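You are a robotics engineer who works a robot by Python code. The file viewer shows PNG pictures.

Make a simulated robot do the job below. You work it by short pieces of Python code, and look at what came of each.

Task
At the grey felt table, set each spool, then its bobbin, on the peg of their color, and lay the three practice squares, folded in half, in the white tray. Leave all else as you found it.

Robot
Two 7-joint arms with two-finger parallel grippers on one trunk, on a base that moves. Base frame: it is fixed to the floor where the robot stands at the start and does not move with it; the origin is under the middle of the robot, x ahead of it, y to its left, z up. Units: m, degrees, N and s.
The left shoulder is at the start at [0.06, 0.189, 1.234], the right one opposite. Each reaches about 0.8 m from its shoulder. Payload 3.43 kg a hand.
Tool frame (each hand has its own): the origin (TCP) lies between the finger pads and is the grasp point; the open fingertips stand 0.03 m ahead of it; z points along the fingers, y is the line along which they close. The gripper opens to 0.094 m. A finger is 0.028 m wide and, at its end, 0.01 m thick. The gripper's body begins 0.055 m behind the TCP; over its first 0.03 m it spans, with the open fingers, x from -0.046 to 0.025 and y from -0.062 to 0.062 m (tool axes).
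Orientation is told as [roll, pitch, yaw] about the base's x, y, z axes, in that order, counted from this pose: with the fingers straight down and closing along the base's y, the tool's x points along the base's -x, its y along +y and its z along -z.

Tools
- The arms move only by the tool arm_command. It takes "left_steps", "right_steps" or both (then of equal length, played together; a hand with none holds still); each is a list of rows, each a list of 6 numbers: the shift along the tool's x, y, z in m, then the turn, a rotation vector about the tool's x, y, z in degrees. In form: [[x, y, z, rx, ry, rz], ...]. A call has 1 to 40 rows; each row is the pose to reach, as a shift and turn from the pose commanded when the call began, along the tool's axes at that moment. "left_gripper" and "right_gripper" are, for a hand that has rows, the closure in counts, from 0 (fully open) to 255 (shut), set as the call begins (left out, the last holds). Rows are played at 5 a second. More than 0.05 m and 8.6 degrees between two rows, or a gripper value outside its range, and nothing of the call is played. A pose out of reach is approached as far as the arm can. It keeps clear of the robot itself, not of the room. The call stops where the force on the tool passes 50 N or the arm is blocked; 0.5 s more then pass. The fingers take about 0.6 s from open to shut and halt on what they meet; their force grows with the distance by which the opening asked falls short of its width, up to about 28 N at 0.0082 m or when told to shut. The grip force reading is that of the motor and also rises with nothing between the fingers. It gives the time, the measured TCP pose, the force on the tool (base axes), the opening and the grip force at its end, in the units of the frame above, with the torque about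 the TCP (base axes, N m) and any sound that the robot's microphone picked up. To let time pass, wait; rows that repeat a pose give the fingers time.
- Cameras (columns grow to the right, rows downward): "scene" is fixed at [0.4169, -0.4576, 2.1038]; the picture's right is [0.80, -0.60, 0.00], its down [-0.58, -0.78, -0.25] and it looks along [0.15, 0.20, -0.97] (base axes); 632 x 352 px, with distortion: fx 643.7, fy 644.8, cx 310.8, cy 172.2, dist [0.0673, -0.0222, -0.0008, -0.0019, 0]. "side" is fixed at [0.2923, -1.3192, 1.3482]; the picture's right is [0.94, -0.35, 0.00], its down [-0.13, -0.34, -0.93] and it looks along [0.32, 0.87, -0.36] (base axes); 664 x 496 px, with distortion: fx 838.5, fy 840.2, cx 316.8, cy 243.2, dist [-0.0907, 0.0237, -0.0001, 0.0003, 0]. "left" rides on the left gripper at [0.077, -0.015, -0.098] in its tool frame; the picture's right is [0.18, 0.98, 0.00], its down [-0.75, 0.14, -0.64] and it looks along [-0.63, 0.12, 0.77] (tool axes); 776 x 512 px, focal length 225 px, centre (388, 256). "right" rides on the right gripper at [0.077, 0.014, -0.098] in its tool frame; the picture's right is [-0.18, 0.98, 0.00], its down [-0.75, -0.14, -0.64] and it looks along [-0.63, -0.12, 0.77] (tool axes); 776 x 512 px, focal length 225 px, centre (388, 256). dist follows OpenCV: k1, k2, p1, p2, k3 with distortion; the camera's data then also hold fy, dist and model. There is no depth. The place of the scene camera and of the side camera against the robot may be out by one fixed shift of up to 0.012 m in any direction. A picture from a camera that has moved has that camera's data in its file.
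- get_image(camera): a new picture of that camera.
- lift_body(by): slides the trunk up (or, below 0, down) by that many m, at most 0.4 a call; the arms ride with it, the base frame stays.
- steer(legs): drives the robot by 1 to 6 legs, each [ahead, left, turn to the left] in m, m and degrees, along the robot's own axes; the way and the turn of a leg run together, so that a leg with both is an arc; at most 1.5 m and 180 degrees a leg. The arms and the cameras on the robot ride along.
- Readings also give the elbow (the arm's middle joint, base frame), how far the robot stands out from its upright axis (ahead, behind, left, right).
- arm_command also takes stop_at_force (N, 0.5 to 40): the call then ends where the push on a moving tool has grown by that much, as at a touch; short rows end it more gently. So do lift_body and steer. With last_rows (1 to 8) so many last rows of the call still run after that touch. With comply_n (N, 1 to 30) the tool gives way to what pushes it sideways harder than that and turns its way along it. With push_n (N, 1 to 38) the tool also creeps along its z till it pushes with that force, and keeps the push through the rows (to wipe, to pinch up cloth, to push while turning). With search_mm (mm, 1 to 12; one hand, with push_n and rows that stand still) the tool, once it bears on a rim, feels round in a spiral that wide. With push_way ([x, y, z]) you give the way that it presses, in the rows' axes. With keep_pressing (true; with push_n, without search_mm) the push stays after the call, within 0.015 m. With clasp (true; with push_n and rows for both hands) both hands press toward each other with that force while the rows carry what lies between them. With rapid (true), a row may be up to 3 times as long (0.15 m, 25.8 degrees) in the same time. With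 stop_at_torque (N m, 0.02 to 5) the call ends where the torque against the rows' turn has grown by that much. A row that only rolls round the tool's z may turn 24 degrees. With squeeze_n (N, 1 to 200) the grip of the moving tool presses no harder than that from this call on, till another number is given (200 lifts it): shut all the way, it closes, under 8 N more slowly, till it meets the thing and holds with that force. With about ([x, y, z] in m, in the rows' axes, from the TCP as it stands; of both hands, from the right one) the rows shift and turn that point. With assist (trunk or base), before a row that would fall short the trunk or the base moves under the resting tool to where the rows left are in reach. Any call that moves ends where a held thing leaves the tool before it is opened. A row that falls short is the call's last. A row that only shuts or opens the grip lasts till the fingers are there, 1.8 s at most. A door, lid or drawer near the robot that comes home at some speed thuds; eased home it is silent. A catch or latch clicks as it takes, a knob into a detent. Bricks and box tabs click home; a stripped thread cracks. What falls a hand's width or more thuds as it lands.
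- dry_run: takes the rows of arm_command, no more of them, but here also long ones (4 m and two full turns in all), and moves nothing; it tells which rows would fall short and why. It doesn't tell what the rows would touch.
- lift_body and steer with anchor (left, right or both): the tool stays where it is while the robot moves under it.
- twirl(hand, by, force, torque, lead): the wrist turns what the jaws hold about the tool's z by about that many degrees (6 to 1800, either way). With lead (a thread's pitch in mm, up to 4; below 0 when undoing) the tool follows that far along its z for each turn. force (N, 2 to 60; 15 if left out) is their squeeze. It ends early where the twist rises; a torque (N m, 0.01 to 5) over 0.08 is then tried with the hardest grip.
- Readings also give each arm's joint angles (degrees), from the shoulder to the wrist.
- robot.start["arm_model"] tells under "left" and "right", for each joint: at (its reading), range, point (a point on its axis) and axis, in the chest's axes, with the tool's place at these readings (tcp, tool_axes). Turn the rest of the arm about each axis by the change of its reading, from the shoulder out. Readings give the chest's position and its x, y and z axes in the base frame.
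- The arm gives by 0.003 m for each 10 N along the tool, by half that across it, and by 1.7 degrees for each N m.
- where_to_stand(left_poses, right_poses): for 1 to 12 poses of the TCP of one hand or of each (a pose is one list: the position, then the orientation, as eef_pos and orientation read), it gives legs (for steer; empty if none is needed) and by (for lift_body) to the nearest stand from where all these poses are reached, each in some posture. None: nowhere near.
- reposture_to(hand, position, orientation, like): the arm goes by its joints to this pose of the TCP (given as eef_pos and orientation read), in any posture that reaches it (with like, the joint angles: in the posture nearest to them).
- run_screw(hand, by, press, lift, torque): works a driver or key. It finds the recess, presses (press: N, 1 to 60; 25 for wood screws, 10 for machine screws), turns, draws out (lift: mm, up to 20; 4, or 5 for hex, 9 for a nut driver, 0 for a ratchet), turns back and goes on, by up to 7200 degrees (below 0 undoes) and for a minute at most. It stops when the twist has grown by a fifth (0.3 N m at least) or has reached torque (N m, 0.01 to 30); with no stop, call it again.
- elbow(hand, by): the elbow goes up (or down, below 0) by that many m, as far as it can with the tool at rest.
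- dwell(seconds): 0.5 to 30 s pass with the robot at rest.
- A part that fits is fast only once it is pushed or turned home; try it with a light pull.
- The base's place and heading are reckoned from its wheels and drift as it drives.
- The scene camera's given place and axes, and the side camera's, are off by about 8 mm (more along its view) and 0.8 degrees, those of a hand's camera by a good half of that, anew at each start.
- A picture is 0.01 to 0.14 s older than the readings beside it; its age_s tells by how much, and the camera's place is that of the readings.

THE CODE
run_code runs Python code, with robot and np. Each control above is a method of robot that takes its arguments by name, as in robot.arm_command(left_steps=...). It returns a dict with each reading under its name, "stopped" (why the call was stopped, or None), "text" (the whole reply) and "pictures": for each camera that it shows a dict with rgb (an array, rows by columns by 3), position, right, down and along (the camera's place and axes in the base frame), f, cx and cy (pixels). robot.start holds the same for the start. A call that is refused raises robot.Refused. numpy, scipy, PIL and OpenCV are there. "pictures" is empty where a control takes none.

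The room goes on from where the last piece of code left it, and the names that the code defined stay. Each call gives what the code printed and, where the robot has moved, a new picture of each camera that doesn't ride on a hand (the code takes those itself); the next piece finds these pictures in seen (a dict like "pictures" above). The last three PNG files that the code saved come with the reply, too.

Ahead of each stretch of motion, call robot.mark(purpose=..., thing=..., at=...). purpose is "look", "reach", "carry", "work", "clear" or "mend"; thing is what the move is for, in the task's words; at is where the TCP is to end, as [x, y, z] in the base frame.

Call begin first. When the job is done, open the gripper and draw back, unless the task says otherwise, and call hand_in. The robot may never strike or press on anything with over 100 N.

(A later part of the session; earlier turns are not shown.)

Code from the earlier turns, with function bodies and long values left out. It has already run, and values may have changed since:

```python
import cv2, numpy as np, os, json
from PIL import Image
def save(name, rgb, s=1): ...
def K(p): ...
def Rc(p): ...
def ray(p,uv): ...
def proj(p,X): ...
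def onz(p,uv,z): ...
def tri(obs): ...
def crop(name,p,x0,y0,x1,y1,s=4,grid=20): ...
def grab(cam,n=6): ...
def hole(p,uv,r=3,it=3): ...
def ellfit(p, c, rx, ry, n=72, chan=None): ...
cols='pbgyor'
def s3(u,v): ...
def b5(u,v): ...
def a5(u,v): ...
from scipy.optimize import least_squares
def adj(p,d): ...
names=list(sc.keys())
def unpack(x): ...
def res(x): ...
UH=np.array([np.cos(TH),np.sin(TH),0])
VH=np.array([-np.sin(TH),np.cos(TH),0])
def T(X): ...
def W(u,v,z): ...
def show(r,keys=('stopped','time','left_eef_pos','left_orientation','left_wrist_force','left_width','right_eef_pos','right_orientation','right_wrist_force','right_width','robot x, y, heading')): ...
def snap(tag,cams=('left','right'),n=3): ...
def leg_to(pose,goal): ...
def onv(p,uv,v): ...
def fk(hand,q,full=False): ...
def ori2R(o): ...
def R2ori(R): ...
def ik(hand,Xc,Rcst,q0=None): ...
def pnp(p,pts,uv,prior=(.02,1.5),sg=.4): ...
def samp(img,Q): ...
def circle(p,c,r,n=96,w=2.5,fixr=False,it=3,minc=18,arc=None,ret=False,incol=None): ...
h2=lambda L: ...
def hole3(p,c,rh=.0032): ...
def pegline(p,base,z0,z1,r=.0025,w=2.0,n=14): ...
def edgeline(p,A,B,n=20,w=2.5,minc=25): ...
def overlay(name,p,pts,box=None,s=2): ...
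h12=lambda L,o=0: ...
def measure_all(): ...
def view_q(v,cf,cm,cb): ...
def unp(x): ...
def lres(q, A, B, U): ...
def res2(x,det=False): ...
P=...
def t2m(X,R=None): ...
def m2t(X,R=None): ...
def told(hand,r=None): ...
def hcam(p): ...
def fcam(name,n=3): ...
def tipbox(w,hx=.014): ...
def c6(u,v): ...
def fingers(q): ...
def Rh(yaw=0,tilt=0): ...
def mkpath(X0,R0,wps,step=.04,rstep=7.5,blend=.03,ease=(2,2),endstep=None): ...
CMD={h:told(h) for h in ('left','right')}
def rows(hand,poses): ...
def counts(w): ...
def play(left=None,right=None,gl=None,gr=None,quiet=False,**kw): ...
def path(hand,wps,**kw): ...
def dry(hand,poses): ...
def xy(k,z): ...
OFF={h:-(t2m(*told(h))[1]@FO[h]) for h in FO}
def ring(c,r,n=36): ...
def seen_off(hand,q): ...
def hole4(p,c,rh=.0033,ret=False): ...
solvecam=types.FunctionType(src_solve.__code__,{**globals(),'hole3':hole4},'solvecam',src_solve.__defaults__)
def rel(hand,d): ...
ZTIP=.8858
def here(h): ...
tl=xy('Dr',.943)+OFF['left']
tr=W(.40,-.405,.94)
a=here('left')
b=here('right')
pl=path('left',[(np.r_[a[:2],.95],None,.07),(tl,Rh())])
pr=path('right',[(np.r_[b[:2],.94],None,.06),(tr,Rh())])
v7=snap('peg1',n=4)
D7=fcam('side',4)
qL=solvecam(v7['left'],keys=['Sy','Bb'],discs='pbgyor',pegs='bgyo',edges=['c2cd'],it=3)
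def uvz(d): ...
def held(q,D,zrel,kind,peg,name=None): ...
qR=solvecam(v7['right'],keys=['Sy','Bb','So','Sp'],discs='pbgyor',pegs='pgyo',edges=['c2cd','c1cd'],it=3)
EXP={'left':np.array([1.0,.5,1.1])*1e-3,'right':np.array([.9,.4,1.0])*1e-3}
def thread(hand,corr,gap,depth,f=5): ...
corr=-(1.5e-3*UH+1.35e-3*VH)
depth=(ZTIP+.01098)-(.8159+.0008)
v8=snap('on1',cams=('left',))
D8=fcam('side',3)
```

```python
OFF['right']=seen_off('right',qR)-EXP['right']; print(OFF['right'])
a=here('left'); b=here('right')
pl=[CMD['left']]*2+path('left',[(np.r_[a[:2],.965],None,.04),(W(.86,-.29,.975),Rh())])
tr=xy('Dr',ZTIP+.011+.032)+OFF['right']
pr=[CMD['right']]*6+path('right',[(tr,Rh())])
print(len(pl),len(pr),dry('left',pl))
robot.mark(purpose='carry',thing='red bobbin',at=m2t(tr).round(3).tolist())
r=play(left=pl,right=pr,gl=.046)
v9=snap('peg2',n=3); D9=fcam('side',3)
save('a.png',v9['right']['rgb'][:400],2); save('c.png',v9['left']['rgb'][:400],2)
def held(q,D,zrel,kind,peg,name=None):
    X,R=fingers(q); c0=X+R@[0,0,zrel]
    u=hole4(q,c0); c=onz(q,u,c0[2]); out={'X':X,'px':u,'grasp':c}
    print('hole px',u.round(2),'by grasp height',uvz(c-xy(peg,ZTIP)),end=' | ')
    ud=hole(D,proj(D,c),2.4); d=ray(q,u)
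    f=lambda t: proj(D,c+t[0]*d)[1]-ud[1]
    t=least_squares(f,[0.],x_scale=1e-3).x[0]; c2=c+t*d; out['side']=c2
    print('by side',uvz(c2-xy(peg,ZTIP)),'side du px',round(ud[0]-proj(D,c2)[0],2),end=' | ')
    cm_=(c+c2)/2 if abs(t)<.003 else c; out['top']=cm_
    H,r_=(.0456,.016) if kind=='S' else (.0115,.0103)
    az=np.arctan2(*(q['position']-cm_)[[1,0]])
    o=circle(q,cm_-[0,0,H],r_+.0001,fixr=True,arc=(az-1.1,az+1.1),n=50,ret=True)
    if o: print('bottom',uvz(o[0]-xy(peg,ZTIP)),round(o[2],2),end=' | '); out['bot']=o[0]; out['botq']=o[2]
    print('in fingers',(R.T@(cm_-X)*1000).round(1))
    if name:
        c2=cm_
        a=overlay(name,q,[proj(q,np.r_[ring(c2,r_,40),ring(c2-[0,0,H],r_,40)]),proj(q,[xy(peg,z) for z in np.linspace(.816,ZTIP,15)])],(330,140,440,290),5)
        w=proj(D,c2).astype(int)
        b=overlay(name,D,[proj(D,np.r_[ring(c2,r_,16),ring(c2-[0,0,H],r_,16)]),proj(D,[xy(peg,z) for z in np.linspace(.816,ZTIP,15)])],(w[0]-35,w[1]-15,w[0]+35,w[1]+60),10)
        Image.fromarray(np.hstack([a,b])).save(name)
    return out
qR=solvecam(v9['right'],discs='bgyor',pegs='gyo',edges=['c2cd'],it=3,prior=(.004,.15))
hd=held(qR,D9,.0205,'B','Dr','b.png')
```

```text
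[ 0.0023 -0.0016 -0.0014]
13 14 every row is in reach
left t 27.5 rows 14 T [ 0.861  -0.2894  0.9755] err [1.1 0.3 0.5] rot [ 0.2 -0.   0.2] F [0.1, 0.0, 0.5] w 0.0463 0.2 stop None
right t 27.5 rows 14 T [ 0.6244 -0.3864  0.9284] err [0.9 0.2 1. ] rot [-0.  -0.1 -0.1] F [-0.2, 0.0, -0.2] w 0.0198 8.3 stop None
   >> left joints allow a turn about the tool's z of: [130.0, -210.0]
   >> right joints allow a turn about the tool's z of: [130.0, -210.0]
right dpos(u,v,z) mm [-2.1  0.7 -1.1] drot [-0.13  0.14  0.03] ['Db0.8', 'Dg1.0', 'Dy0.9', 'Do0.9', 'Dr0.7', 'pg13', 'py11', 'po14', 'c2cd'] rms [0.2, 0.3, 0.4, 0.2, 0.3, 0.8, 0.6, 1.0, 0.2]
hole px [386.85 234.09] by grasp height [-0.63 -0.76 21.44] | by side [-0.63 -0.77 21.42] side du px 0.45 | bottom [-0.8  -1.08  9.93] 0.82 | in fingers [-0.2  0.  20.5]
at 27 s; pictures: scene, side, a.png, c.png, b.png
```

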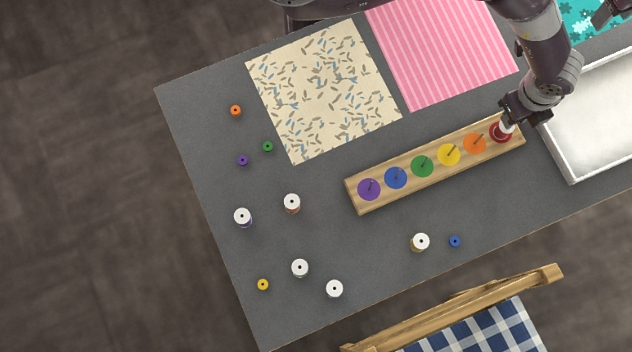

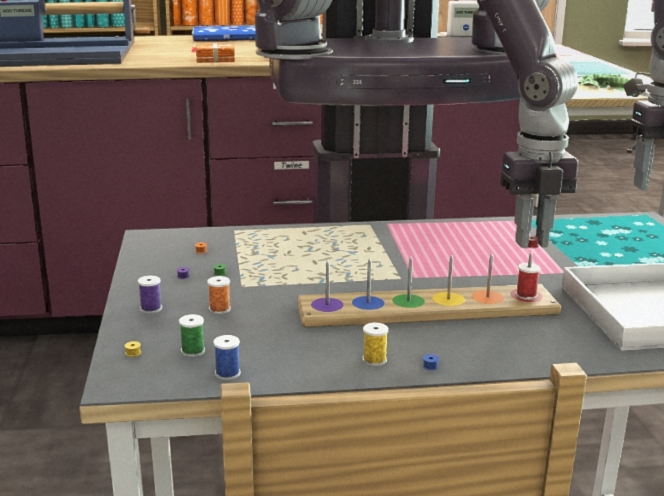

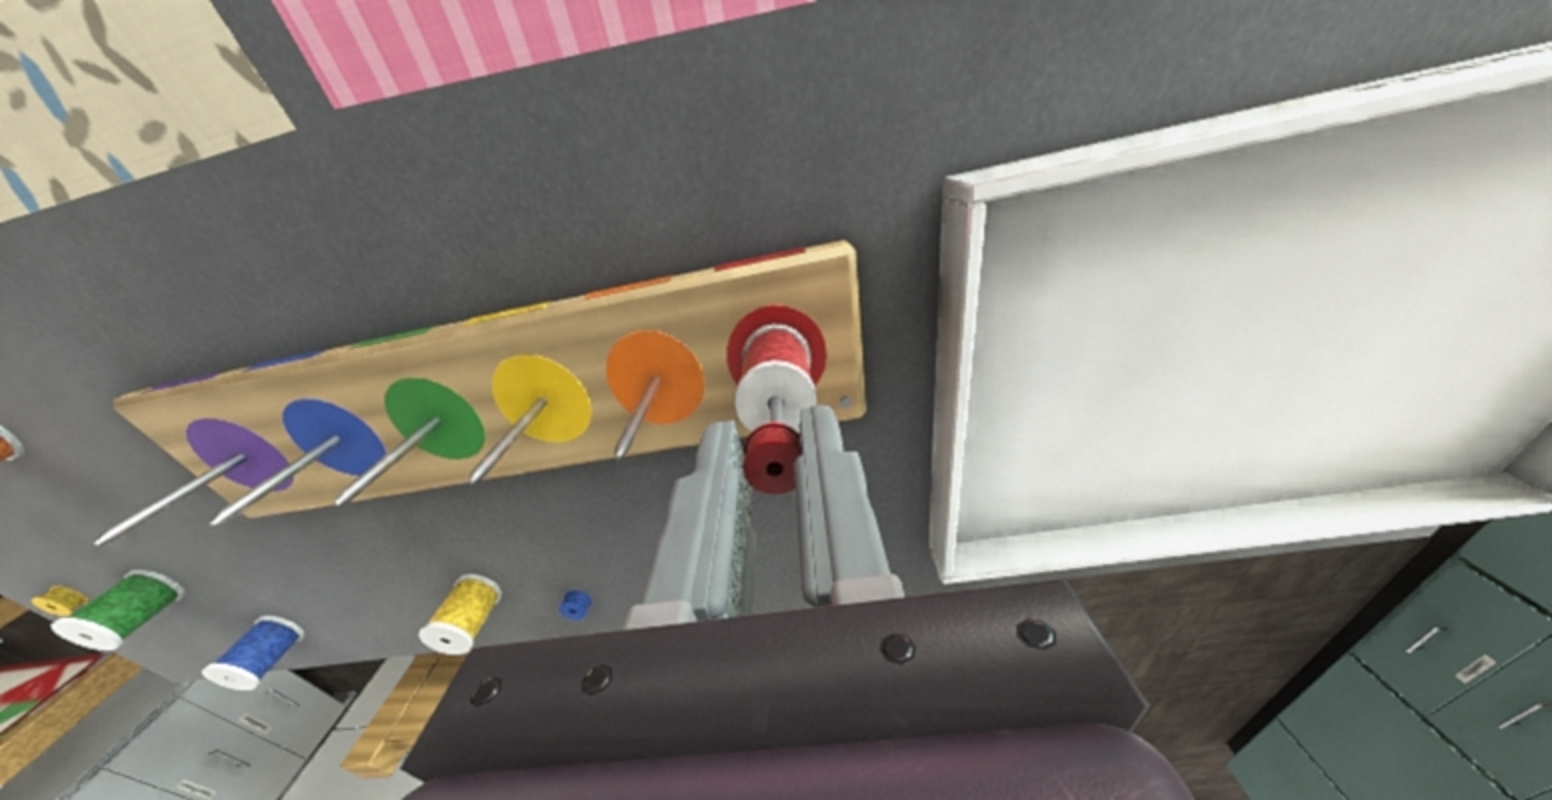

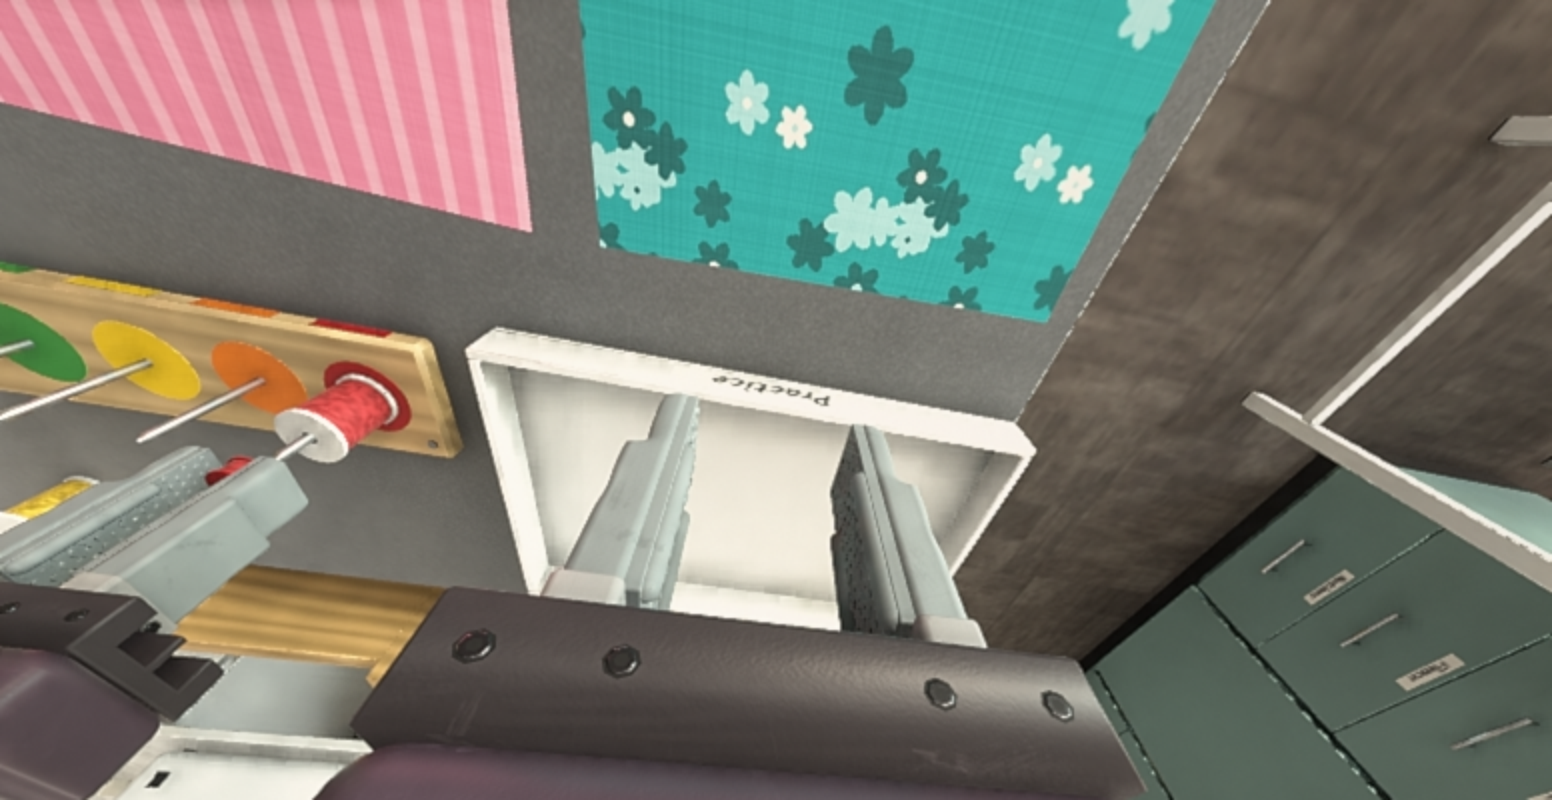

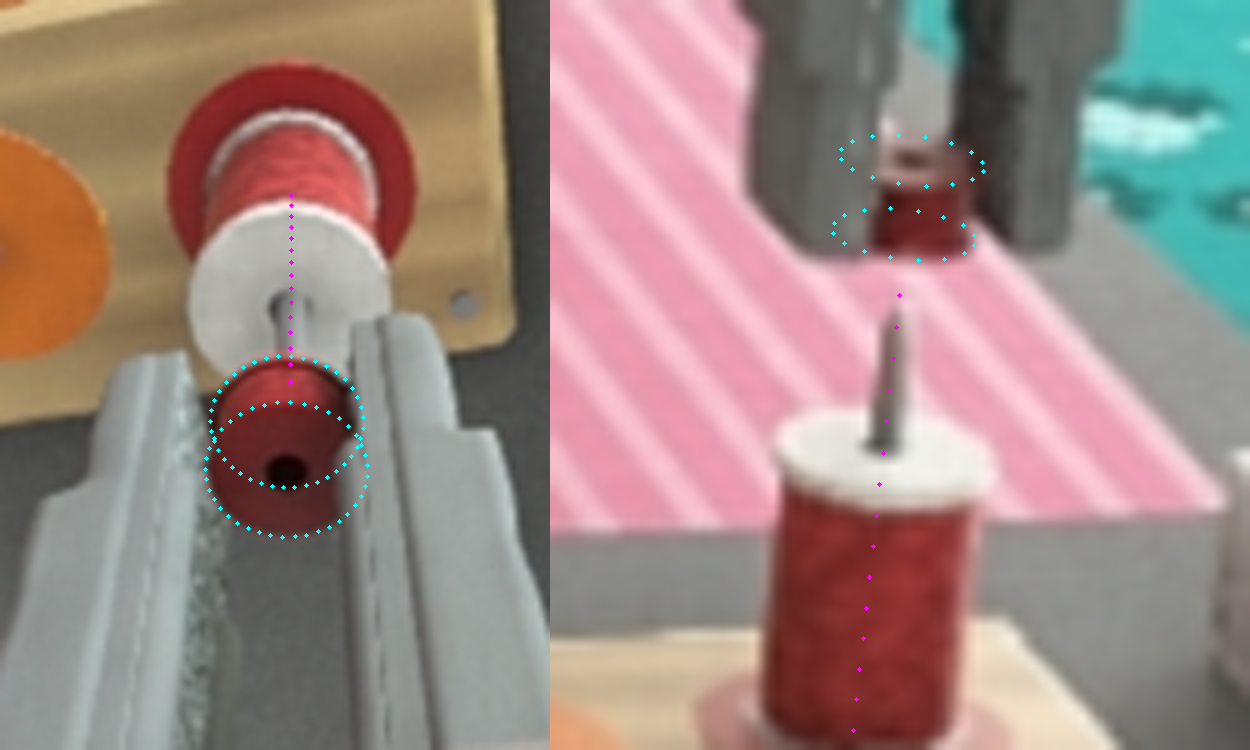

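```python
ZRACK=.8159; HS=.0458; HB=.0115
NAME={'p':'purple','b':'blue','g':'green','y':'yellow','o':'orange','r':'red'}
def thing(k): return NAME[k[1]]+(' spool' if k[0]=='S' else ' bobbin')
FREE=[k for k in names if k not in('Sr','Br')]; ON={'r':1}
def place(k,hd):
    peg='D'+k[1]; c=hd['top'].copy()
    if hd.get('botq',0)>.6 and np.linalg.norm((hd['bot']-c)[:2])<.0015: c[:2]=(c[:2]+hd['bot'][:2])/2
    corr=P[peg]-c; corr[2]=0; zb=hd['top'][2]-(HS if k[0]=='S' else HB)
    depth=zb-(ZRACK+(0 if k[0]=='S' else HS)+.0007); print('corr',uvz(corr),'gap',round(zb-ZTIP,4))
    assert np.linalg.norm(corr)<.005 and .004<zb-ZTIP<.02
    robot.mark(purpose='carry',thing=thing(k),at=(told('right')[0]+corr-[0,0,depth]).round(3).tolist())
    r=thread('right',corr,zb-ZTIP,depth)
    assert r['stopped'] is None, 'stopped'
    p=grab('right',1); p['cam']='right'; p['state']=r; LAST['on']=p
    ON[k[1]]=1 if k[0]=='S' else 2
    return r
LAST={}
def goto(k,yaw=0,via=()):
    a=here('right'); t=xy(k,.892 if k[0]=='S' else .866)+OFF['right']
    zc=max(a[2]+.03,.94)
    ps=[CMD['right']]*2+path('right',[(np.r_[a[:2],zc],None,.03)]+list(via)+[(np.r_[t[:2],.935],Rh(yaw),.045),(t,None)])
    low=min(t2m(X)[2] for X,_ in ps if abs(T(t2m(X))[1]+.386)<.035 and .27<T(t2m(X))[0]<.66 and np.linalg.norm((t2m(X)-a)[:2])>.008) if 1 else 0
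    d=dry('right',ps); assert d.startswith('every'),d
    assert low>.921,low
    robot.mark(purpose='reach',thing=thing(k),at=m2t(t).round(3).tolist())
    r=play(right=ps,gr=.046 if k[0]=='S' else .035 if LAST.get('held')=='B' else .042)
    LAST['hov']=snap('hover '+k,cams=('right',),n=2)['right']; LAST['side']=fcam('side',2)
    return r
r=place('Br',hd); LAST['held']='B'
crop('a.png',LAST['on'],310,170,470,300,6)
print(r['right_wrist_force'])
```

```text
corr [0.72 0.92 0.  ] gap 0.0099
right t 29.2 rows 7 T [ 0.625  -0.3859  0.8952] err [ 0.7 -0.   1.1] rot [ 0.  -0.1 -0.1] F [1.1, 1.0, 0.5] w 0.0198 8.8 stop None
   >> right joints allow a turn about the tool's z of: [130.0, -210.0]
[1.1, 1.0, 0.5]
at 29 s; pictures: scene, side, a.png
```

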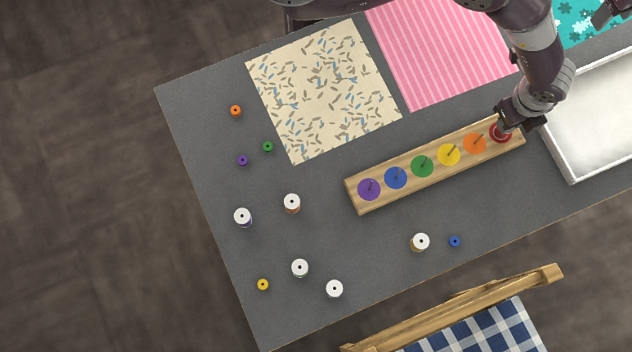

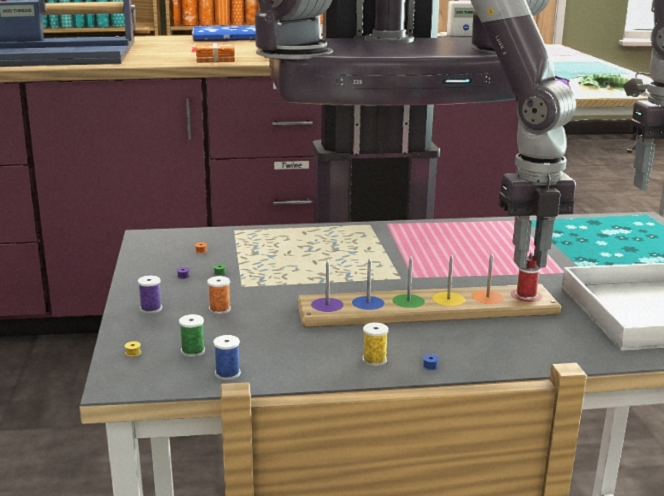

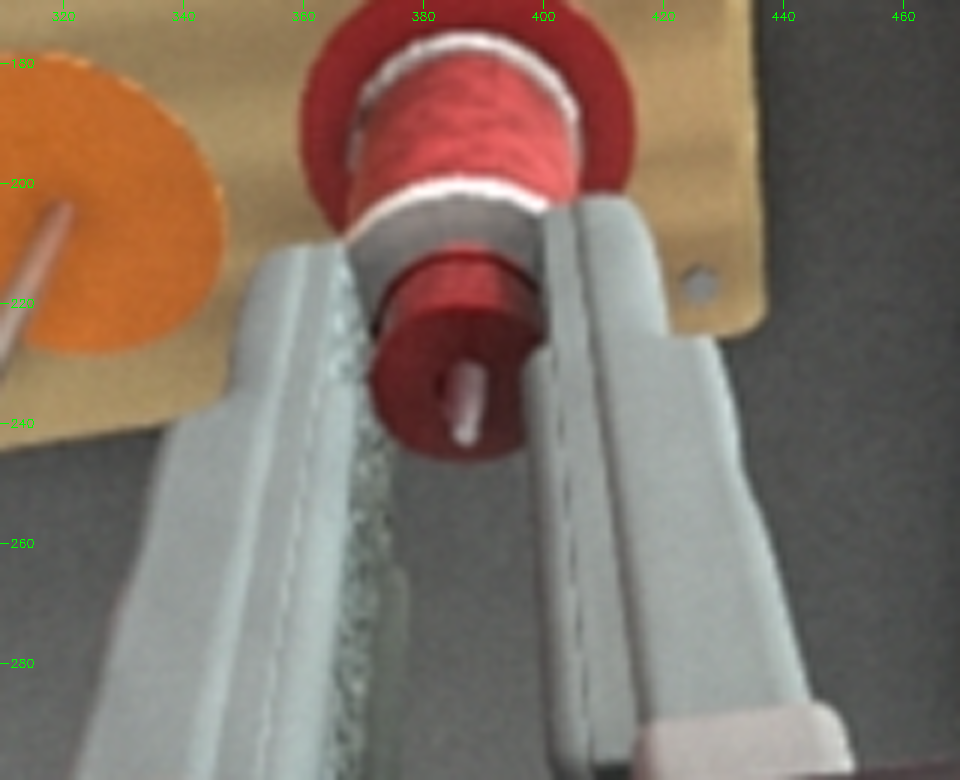

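```python
def look_item(k):
    p=LAST['hov']; q0=hcam(p); D=LAST['side']
    ud=hole(D,proj(D,P[k]),2.4); print('side check px',(ud-proj(D,P[k])).round(1),end=' ')
    def vis(X,m=12):
        if (X-q0['position'])@q0['along']<.04: return False
        u=proj(q0,X); return m<u[0]<776-m and m<u[1]<285
    def free(X):   # not behind the fingers
        u=proj(q0,X); return not(u[1]>190 and 300<u[0]<480)
    ks=[j for j in FREE if j!=k and vis(P[j]) and free(P[j])]
    ds=''.join(c for c in cols if vis(P['D'+c],0) and free(P['D'+c]))
    q=solvecam(p,keys=ks+[k],discs=ds,pegs=''.join(c for c in ds if c not in ON),edges=['c1cd','c1da','c1ab'],it=3,prior=(.0015,.15))
    X,R=fingers(q); u=hole4(q,P[k]); c=onz(q,u,P[k][2])
    print('item - map',uvz(c-P[k]),'item - fingers',uvz(c-X))
    LAST['q']=q; LAST['c']=c; LAST['X']=X
    return q,c,X
r=goto('So'); q,c,X=look_item('So')
save('a.png',LAST['hov']['rgb'][:400],2)
```

```text
right t 33.9 rows 17 T [ 0.1694 -0.3525  0.8909] err [0.4 0.6 0.3] rot [ 0.1  0.  -0.1] F [0.3, -0.1, 0.2] w 0.0458 0.1 stop None
   >> right joints allow a turn about the tool's z of: [190.0, -150.0]
side check px [-0.1  0. ] right dpos(u,v,z) mm [-0.6  0.7  1.1] drot [ 0.05 -0.04 -0.04] ['Sp', 'So', 'Dp1.0', 'Db0.9', 'Dg0.6', 'pp14', 'pb12', 'c1cd'] rms [1.1, 0.3, 0.3, 0.5, 0.6, 0.4, 0.2]
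item - map [-0.05 -0.02  0.  ] item - fingers [ -0.55  -0.12 -45.97]
at 34 s; pictures: scene, side, a.png
```

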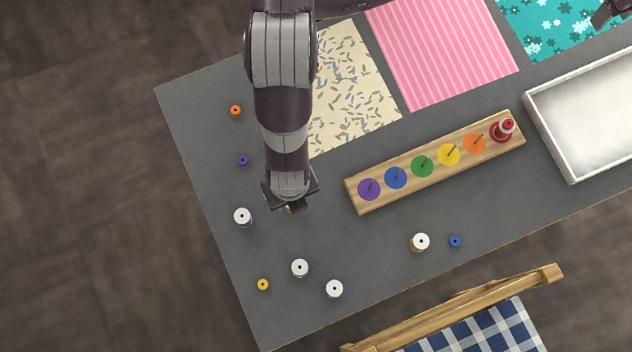

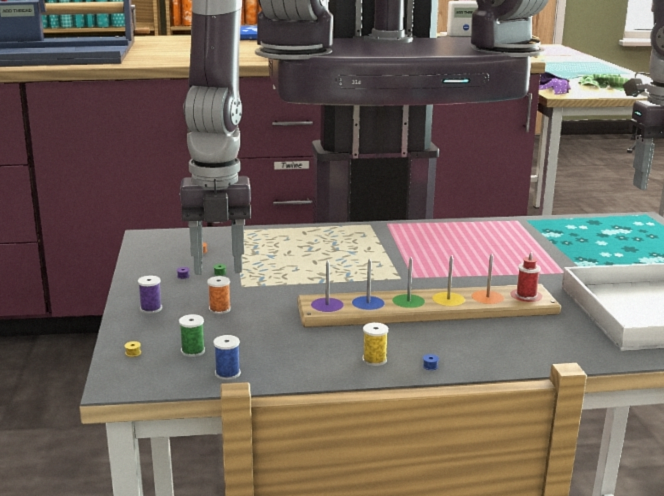

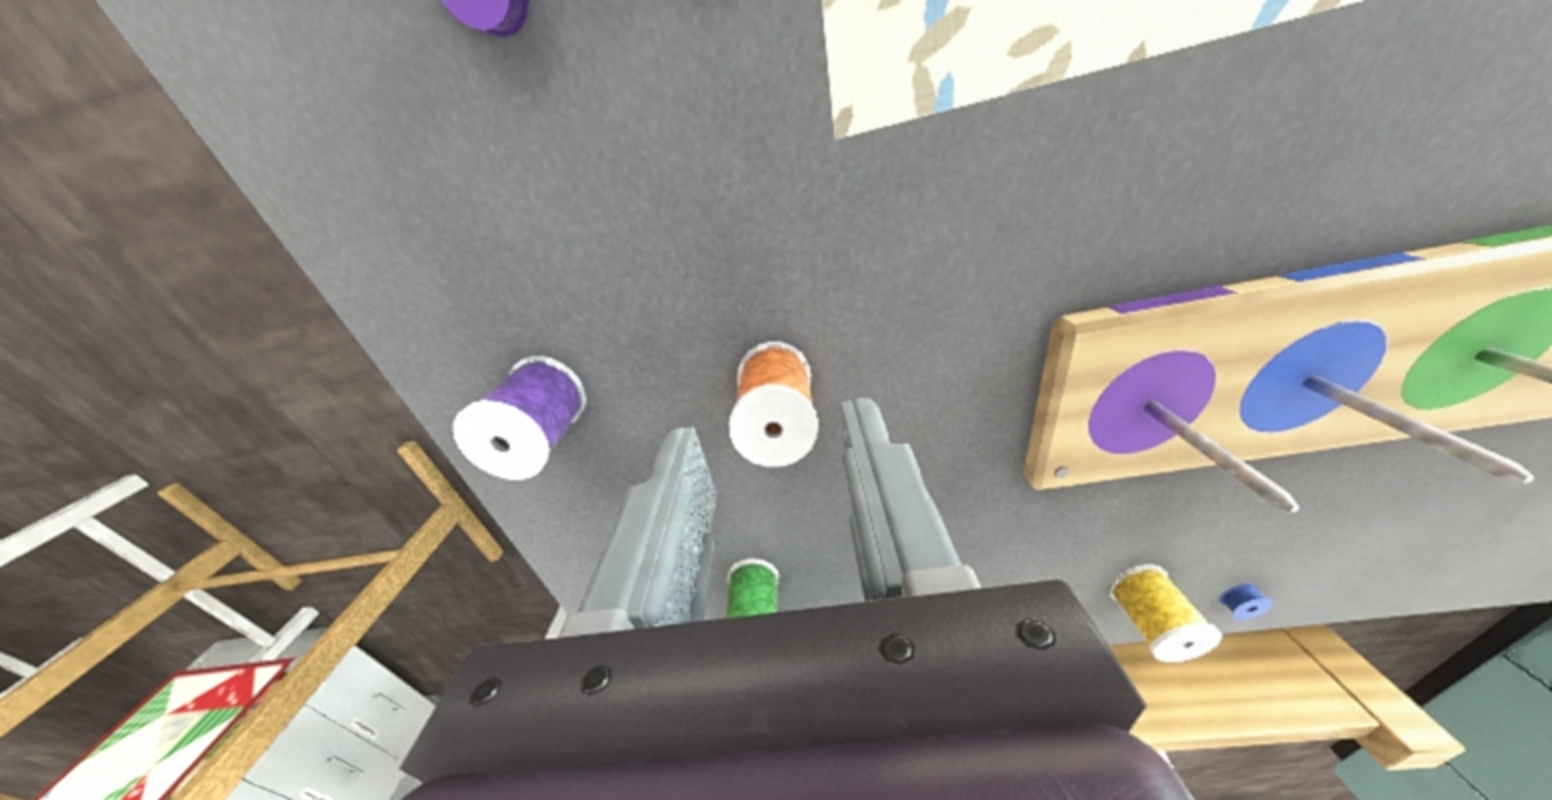

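```python
OFFP=seen_off('right',qR)-EXP['right']; print(OFFP)
def pick(k):
    c,X=LAST['c'],LAST['X']; zg=.845 if k[0]=='S' else .8324
    d=np.r_[(c-X)[:2],zg-X[2]]; assert np.linalg.norm(d[:2])<.005,d
    t=told('right')[0]+d-EXP['right']; X0,R0=CMD['right']
    robot.mark(purpose='reach',thing=thing(k),at=t.round(3).tolist())
    ps=mkpath(X0,R0,[(t,None)],step=.02)
    ps=[(np.r_[X0[:2]+(t-X0)[:2]*min(1,(i+1)/2),p[0][2]],p[1]) for i,p in enumerate(ps)]
    r=play(right=ps,quiet=True); assert r['stopped'] is None
    r=play(right=[CMD['right']],gr=0,squeeze_n=10)
    w=r['right_width']; assert abs(w-(.0313 if k[0]=='S' else .0198))<.0015,w
    zf=zg+(told('right')[0][2]-t[2]-EXP['right'][2])
    LAST['zrel']=zf-P[k][2]; LAST['held']=k[0]; FREE.remove(k)
def carry(k,via=()):
    a=here('right'); peg='D'+k[1]; H=HS if k[0]=='S' else HB
    t=xy(peg,ZTIP+.011+H+LAST['zrel'])+OFFP
    zc=t[2]+.009; dist=np.linalg.norm((t-a)[:2]); dirn=np.r_[(t-a)[:2]/dist,0]
    ps=path('right',[(np.r_[a[:2],zc],None,.055)]+list(via)+[(np.r_[t[:2],zc]-dirn*.02,Rh(),.02),(t,None)])
    d=dry('right',ps); assert d.startswith('every'),d
    for X,_ in ps:
        Y=T(t2m(X))
        if abs(Y[1]+.386)<.04 and .27<Y[0]<.66: assert Y[2]>t[2]-.001,Y
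    robot.mark(purpose='carry',thing=thing(k),at=m2t(t).round(3).tolist())
    r=play(right=ps); assert r['stopped'] is None
    LAST['peg']=snap('peg '+k,cams=('right',),n=3)['right']; LAST['side']=fcam('side',2)
def look_peg(k,name='b.png'):
    global OFFP
    i=cols.index(k[1]); near=''.join(c for j,c in enumerate(cols) if abs(j-i)<=3)
    p=LAST['peg']; q0=hcam(p)
    ds=''.join(c for c in near if 10<proj(q0,P['D'+c])[0]<766)
    q=solvecam(p,discs=ds,pegs=''.join(c for c in ds if c not in ON and c!=k[1]),edges=['c2cd','c1cd'],it=3,prior=(.004,.15))
    hd=held(q,LAST['side'],LAST['zrel'],k[0],'D'+k[1],name); LAST['q']=q; LAST['hd']=hd
    OFFP=seen_off('right',q)-EXP['right']
    return hd
pick('So'); carry('So'); hd=look_peg('So')
```

```text
[ 0.003  -0.0013 -0.0004]
   >> right joints allow a turn about the tool's z of: [190.0, -150.0]
right t 36.4 rows 1 T [ 0.1687 -0.3527  0.8438] err [0.7 0.4 1. ] rot [ 0.   0.2 -0.1] F [-0.6, 0.2, 1.6] w 0.0309 8.1 stop None
   >> left_mean force: [-0.12, -0.21, 0.53]
   >> right_mean force: [0.1, -0.09, -0.07]
   >> right joints allow a turn about the tool's z of: [190.0, -150.0]
right t 39.8 rows 14 T [ 0.5654 -0.3867  0.9413] err [ 1.1 -0.4  0.2] rot [ 0.3  0.1 -0.1] F [0.2, -0.3, -0.3] w 0.0309 8.3 stop None
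   >> right joints allow a turn about the tool's z of: [130.0, -210.0]
right dpos(u,v,z) mm [-1.6  0.5 -0.3] drot [-0.07  0.2   0.02] ['Db1.0', 'Dg1.0', 'Dy0.9', 'Do0.9', 'Dr0.7', 'pb13', 'pg12', 'py14', 'c2cd', 'c1cd'] rms [0.3, 0.2, 0.4, 0.2, 0.3, 0.5, 0.4, 0.4, 0.2, 0.3]
hole px [386.57 255.85] by grasp height [ 0.26 -0.85 56.79] | by side [ 0.25 -0.92 56.71] side du px 0.31 | bottom [ 0.23 -0.03 11.15] 1.0 | in fingers [-0.2 -0.1 -1.1]
at 40 s; pictures: scene, side, b.png
```

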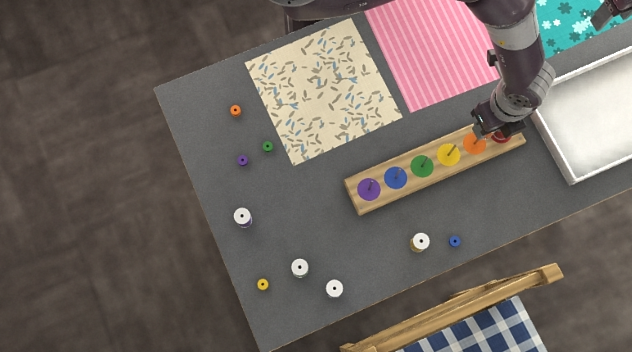

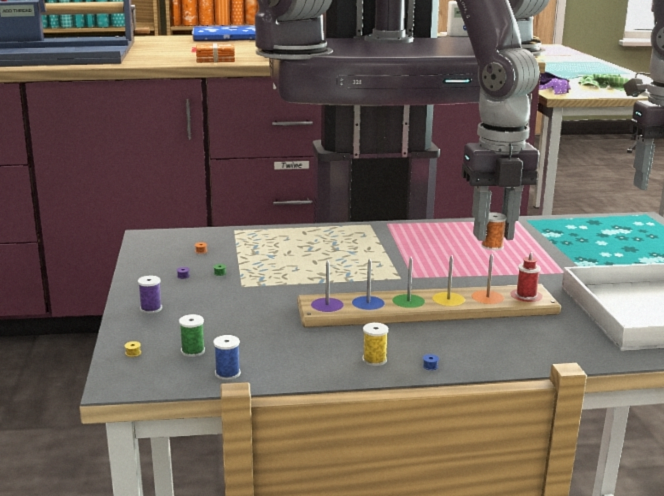

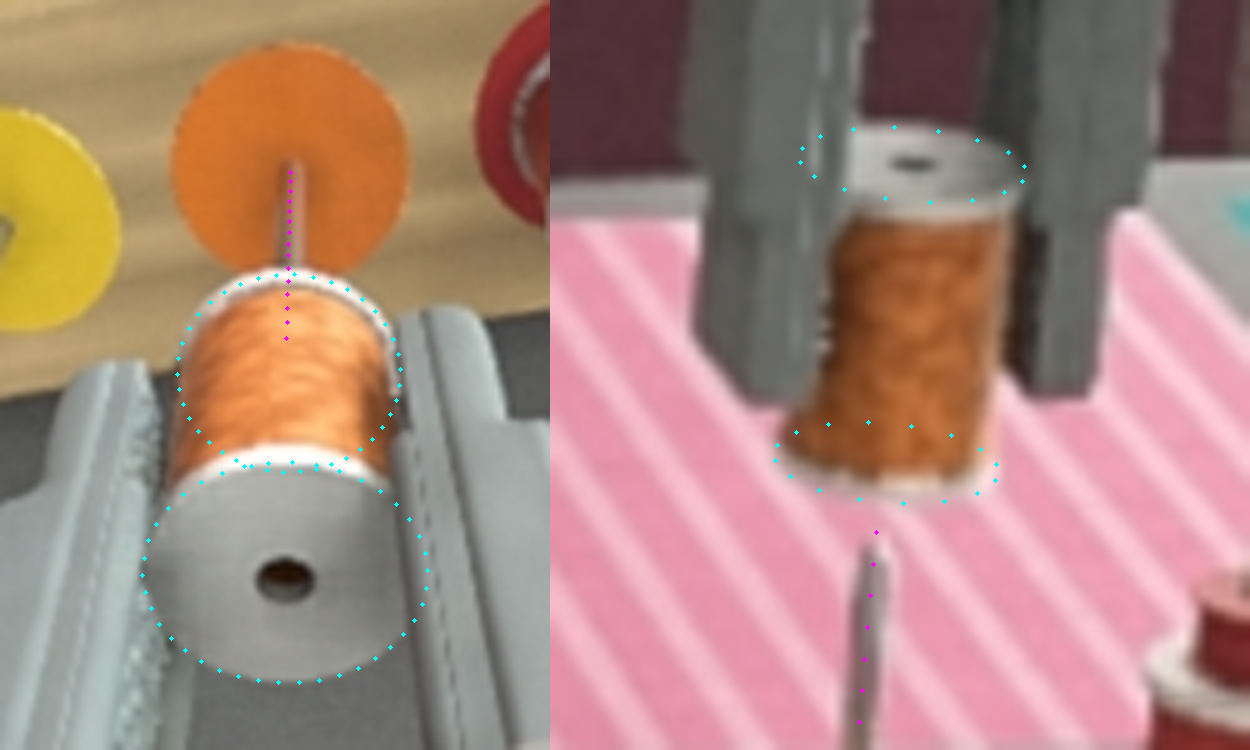

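```python
r=place('So',hd); crop('a.png',LAST['on'],310,170,470,300,5)
def goto(k,yaw=0,via=None):
    a=here('right'); t=xy(k,.892 if k[0]=='S' else .866)+OFF['right']
    zc=max(a[2]+.03,.94)
    mid=[(np.r_[t[:2],.935],Rh(yaw),.045)] if via is None else list(via)+[(t+[0,0,.03],Rh(yaw),.03)]
    ps=[CMD['right']]*2+path('right',[(np.r_[a[:2],zc],None,.025)]+mid+[(t,None)])
    for X,_ in ps:
        Y=T(t2m(X))
        if abs(Y[1]+.386)<.035 and .27<Y[0]<.66 and np.linalg.norm((t2m(X)-a)[:2])>.006: assert Y[2]>.921,Y
    d=dry('right',ps); assert d.startswith('every'),d
    robot.mark(purpose='reach',thing=thing(k),at=m2t(t).round(3).tolist())
    r=play(right=ps,gr=.046 if k[0]=='S' else .035 if LAST.get('held')=='B' else .040); assert r['stopped'] is None
    LAST['hov']=snap('hover '+k,cams=('right',),n=2)['right']; LAST['side']=fcam('side',2)
    return r
r=goto('Bo',via=[(W(.17,-.27,.925),None,.1)]); q,c,X=look_item('Bo')
save('b.png',LAST['hov']['rgb'][:400],2)
```

```text
corr [-0.24  0.46  0.  ] gap 0.011
right t 44.0 rows 17 T [ 0.5651 -0.3868  0.861 ] err [ 0.6 -0.2  0.9] rot [ 0.2 -0.  -0.1] F [0.6, -0.1, -0.1] w 0.0309 8.8 stop None
   >> right joints allow a turn about the tool's z of: [130.0, -210.0]
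right t 49.3 rows 20 T [ 0.1401 -0.1193  0.8651] err [0.1 0.  0.6] rot [ 0.2  0.2 -0.1] F [0.2, -0.3, -0.3] w 0.0399 0.1 stop None
   >> right joints allow a turn about the tool's z of: [250.0, -100.0]
side check px [-0.1 -1.8] right dpos(u,v,z) mm [ 1.8 -0.3  0.8] drot [-0.04 -0.08 -0.11] ['Bo', 'c1cd', 'c1da'] rms [0.1, 0.6, 0.2]
item - map [-0.01 -0.    0.  ] item - fingers [ -2.72   1.61 -54.36]
at 49 s; pictures: scene, side, a.png, b.png
```

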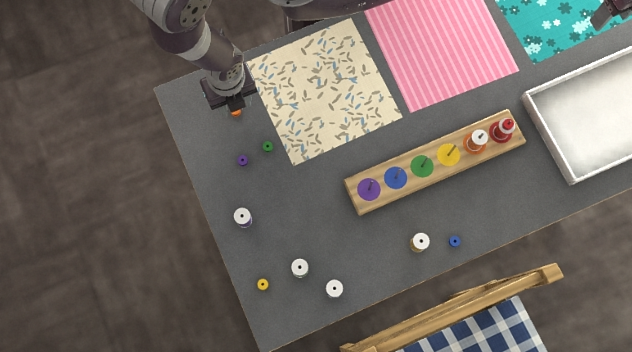

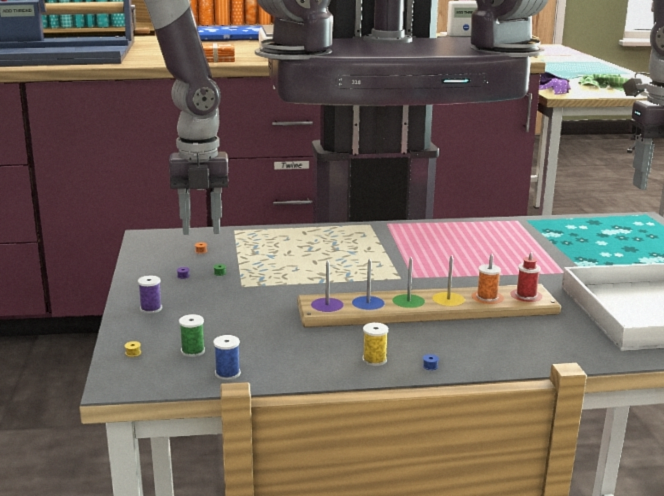

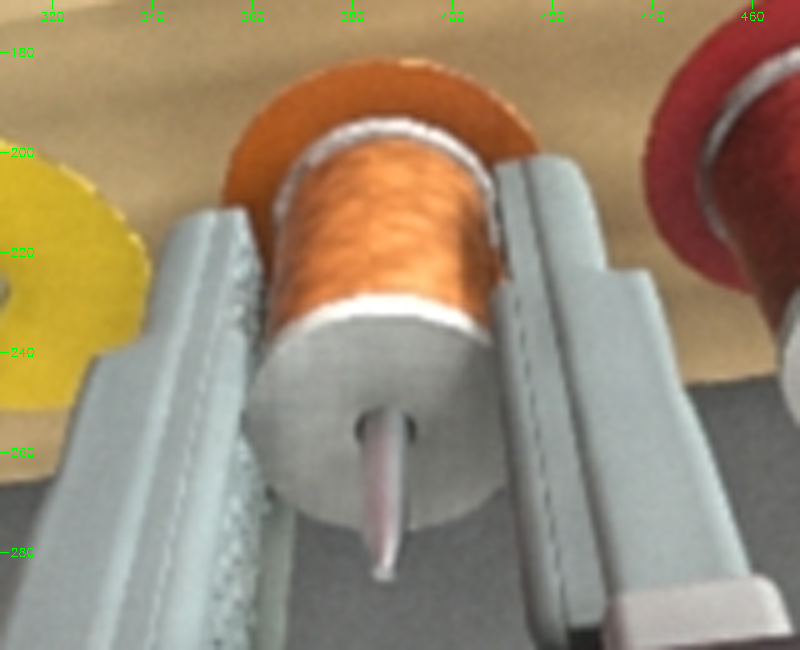

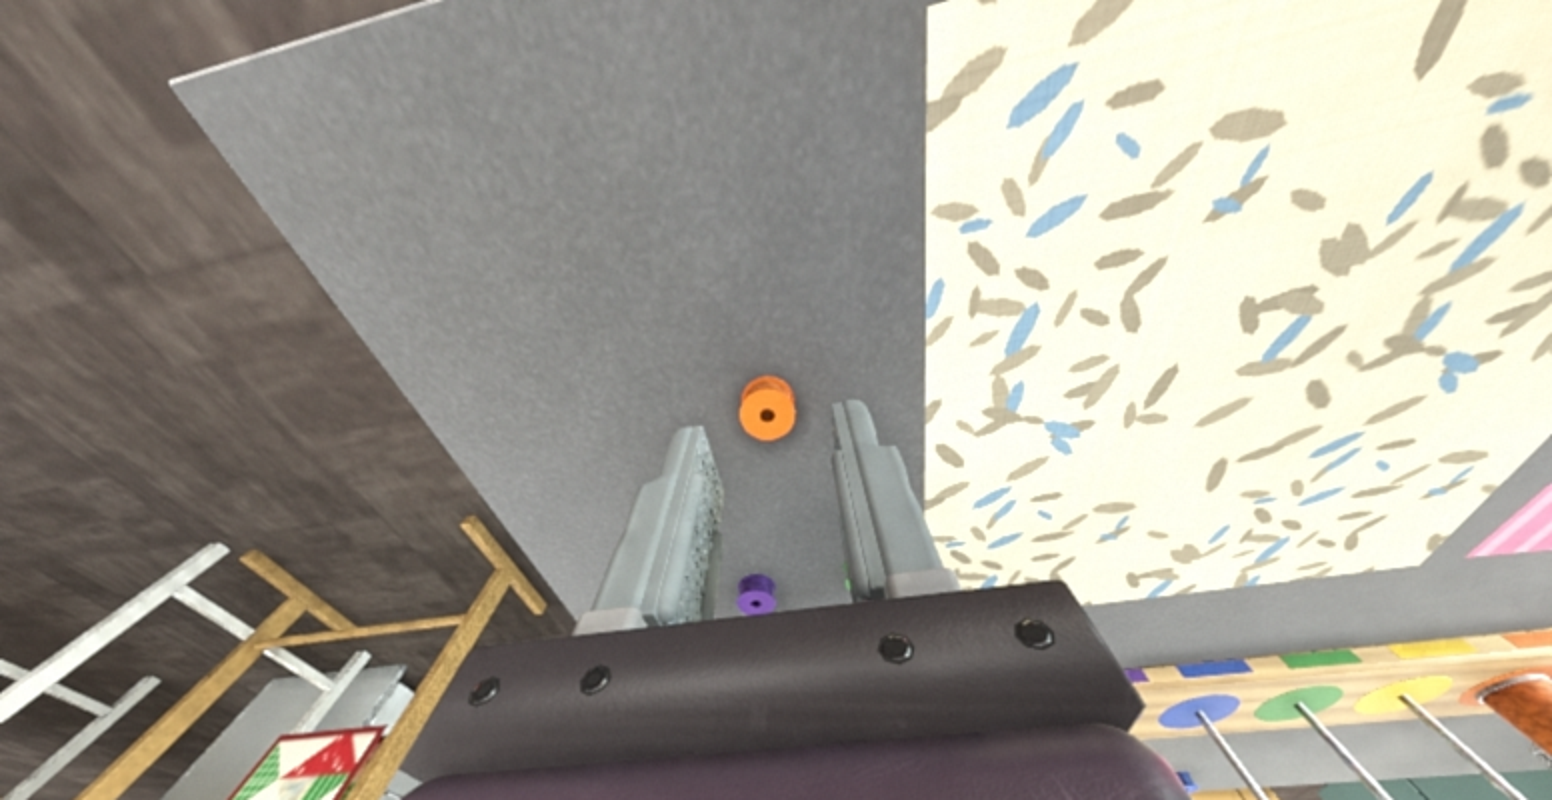

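```python
def carry(k,via=None):
    a=here('right'); peg='D'+k[1]; H=HS if k[0]=='S' else HB
    t=xy(peg,ZTIP+.011+H+LAST['zrel'])+OFFP
    zc=t[2]+.009; b=a if via is None else via[-1][0]; dirn=np.r_[(t-b)[:2]/np.linalg.norm((t-b)[:2]),0]
    first=[(np.r_[a[:2],zc],None,.055)] if via is None else [(a+[0,0,.05],None,.035)]+list(via)
    ps=path('right',first+[(np.r_[t[:2],zc]-dirn*.02,Rh(),.02),(t,None)])
    d=dry('right',ps); assert d.startswith('every'),d
    for X,_ in ps:
        Y=T(t2m(X))
        if abs(Y[1]+.386)<.04 and .27<Y[0]<.66: assert Y[2]>t[2]-.001,Y
    robot.mark(purpose='carry',thing=thing(k),at=m2t(t).round(3).tolist())
    r=play(right=ps); assert r['stopped'] is None
    LAST['peg']=snap('peg '+k,cams=('right',),n=3)['right']; LAST['side']=fcam('side',2)
pick('Bo'); carry('Bo',via=[(W(.19,-.265,.93),None,.1)]); hd=look_peg('Bo')
```

```text
>> right joints allow a turn about the tool's z of: [240.0, -110.0]
right t 52.5 rows 1 T [ 0.137  -0.1181  0.8305] err [0.4 0.1 0.2] rot [ 0.1  0.2 -0.1] F [0.4, -0.5, -0.3] w 0.02 8.0 stop None
   >> left_mean force: [-0.06, 0.08, 0.56]
   >> right_mean force: [0.08, -0.4, 0.08]
   >> right joints allow a turn about the tool's z of: [240.0, -110.0]
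right t 56.7 rows 17 T [ 0.5649 -0.3867  0.928 ] err [ 0.6 -0.2  1.1] rot [ 0.   0.1 -0.1] F [0.4, -0.2, 0.0] w 0.02 7.6 stop None
   >> right joints allow a turn about the tool's z of: [130.0, -210.0]
right dpos(u,v,z) mm [-1.8  0.6 -0.1] drot [-0.13  0.2  -0.  ] ['Db1.0', 'Dg1.0', 'Dy0.9', 'Do0.6', 'Dr0.7', 'pb14', 'pg12', 'py14', 'c2cd', 'c1cd'] rms [0.2, 0.2, 0.4, 0.4, 0.3, 0.8, 0.4, 0.3, 0.2, 0.3]
hole px [386.55 234.1 ] by grasp height [-0.01 -0.59 22.53] | by side [-0.03 -0.68 22.4 ] side du px 0.36 | bottom [-0.12 -0.92 10.96] 0.84 | in fingers [ 0.3 -0.1 19.8]
at 57 s; pictures: scene, side, b.png
```

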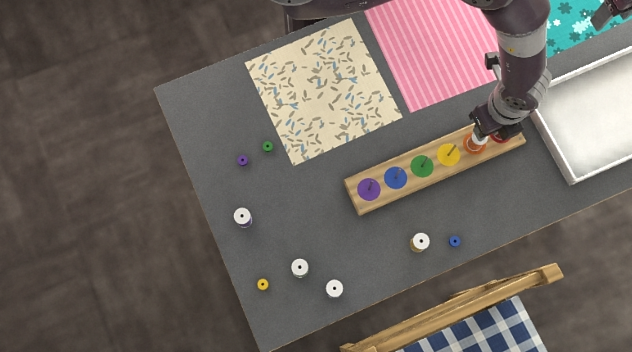

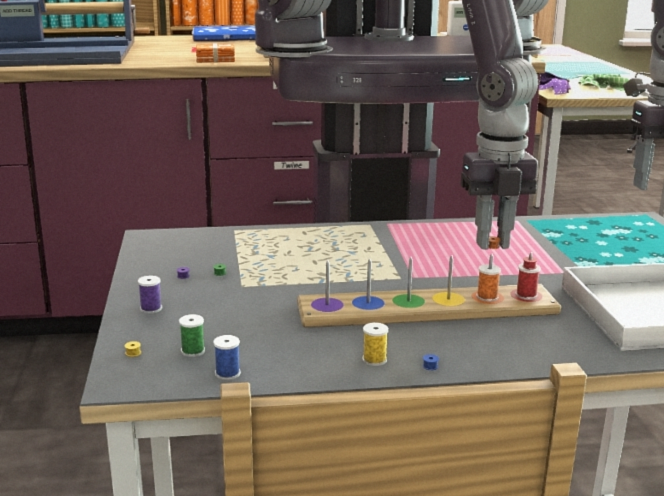

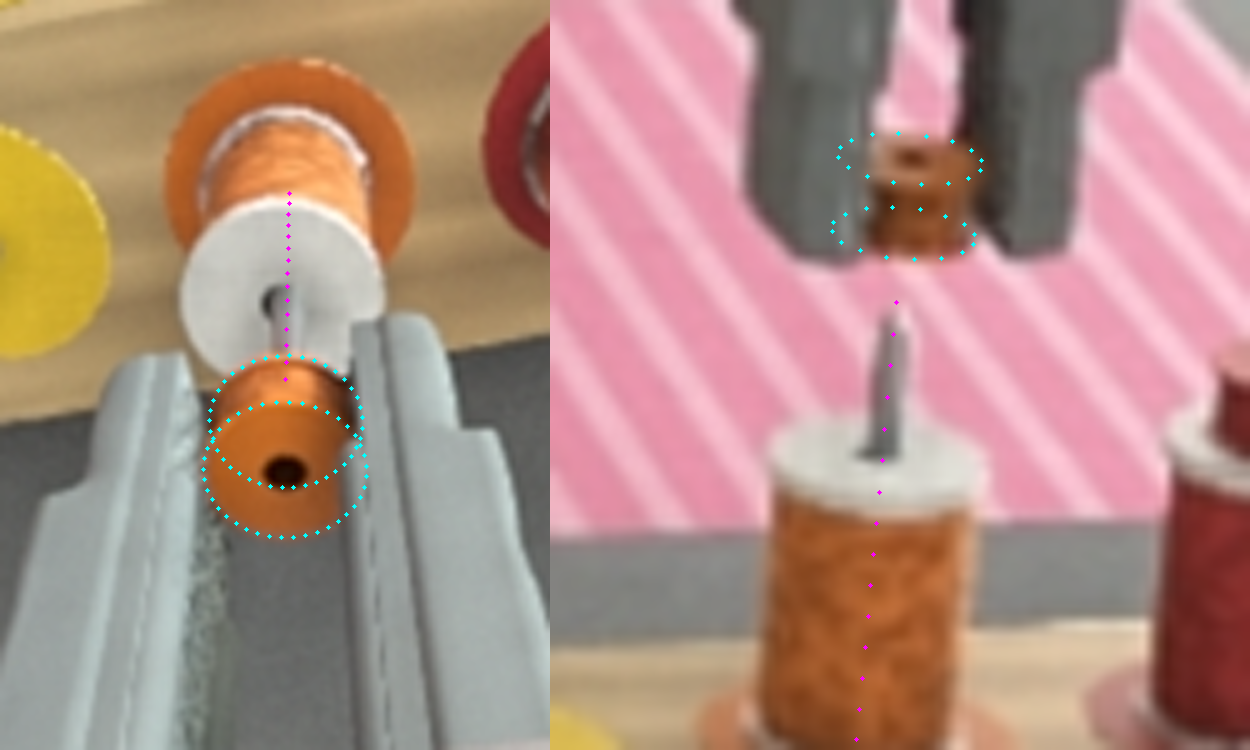

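```python
EXP['right']=np.array([.65,0.,.95])*1e-3; OFFP=seen_off('right',LAST['q'])-EXP['right']
r=place('Bo',hd); crop('a.png',LAST['on'],310,170,470,300,4)
assert np.linalg.norm(r['right_wrist_force'])<3
r=goto('Sy'); q,c,X=look_item('Sy')
save('c.png',LAST['hov']['rgb'][:400],1.3)
```

```text
corr [0.07 0.78 0.  ] gap 0.011
right t 58.5 rows 7 T [ 0.5657 -0.3864  0.893 ] err [ 1.2 -0.6  0.3] rot [ 0.1  0.  -0.1] F [0.9, 0.0, 1.6] w 0.02 7.9 stop None
   >> right joints allow a turn about the tool's z of: [130.0, -210.0]
right t 61.6 rows 12 T [ 0.369  -0.5257  0.8915] err [ 0.8 -0.   0.9] rot [ 0.2  0.1 -0.1] F [-0.1, -0.1, 0.3] w 0.046 0.1 stop None
   >> right joints allow a turn about the tool's z of: [160.0, -180.0]
side check px [0.  0.1] right dpos(u,v,z) mm [-2.1  1.   0.9] drot [ 0.04 -0.11  0.13] ['Sg', 'Sb', 'By', 'Sy'] rms [0.4]
item - map [-0.    0.01  0.  ] item - fingers [  0.29   0.1  -46.46]
at 62 s; pictures: scene, side, a.png, c.png
```

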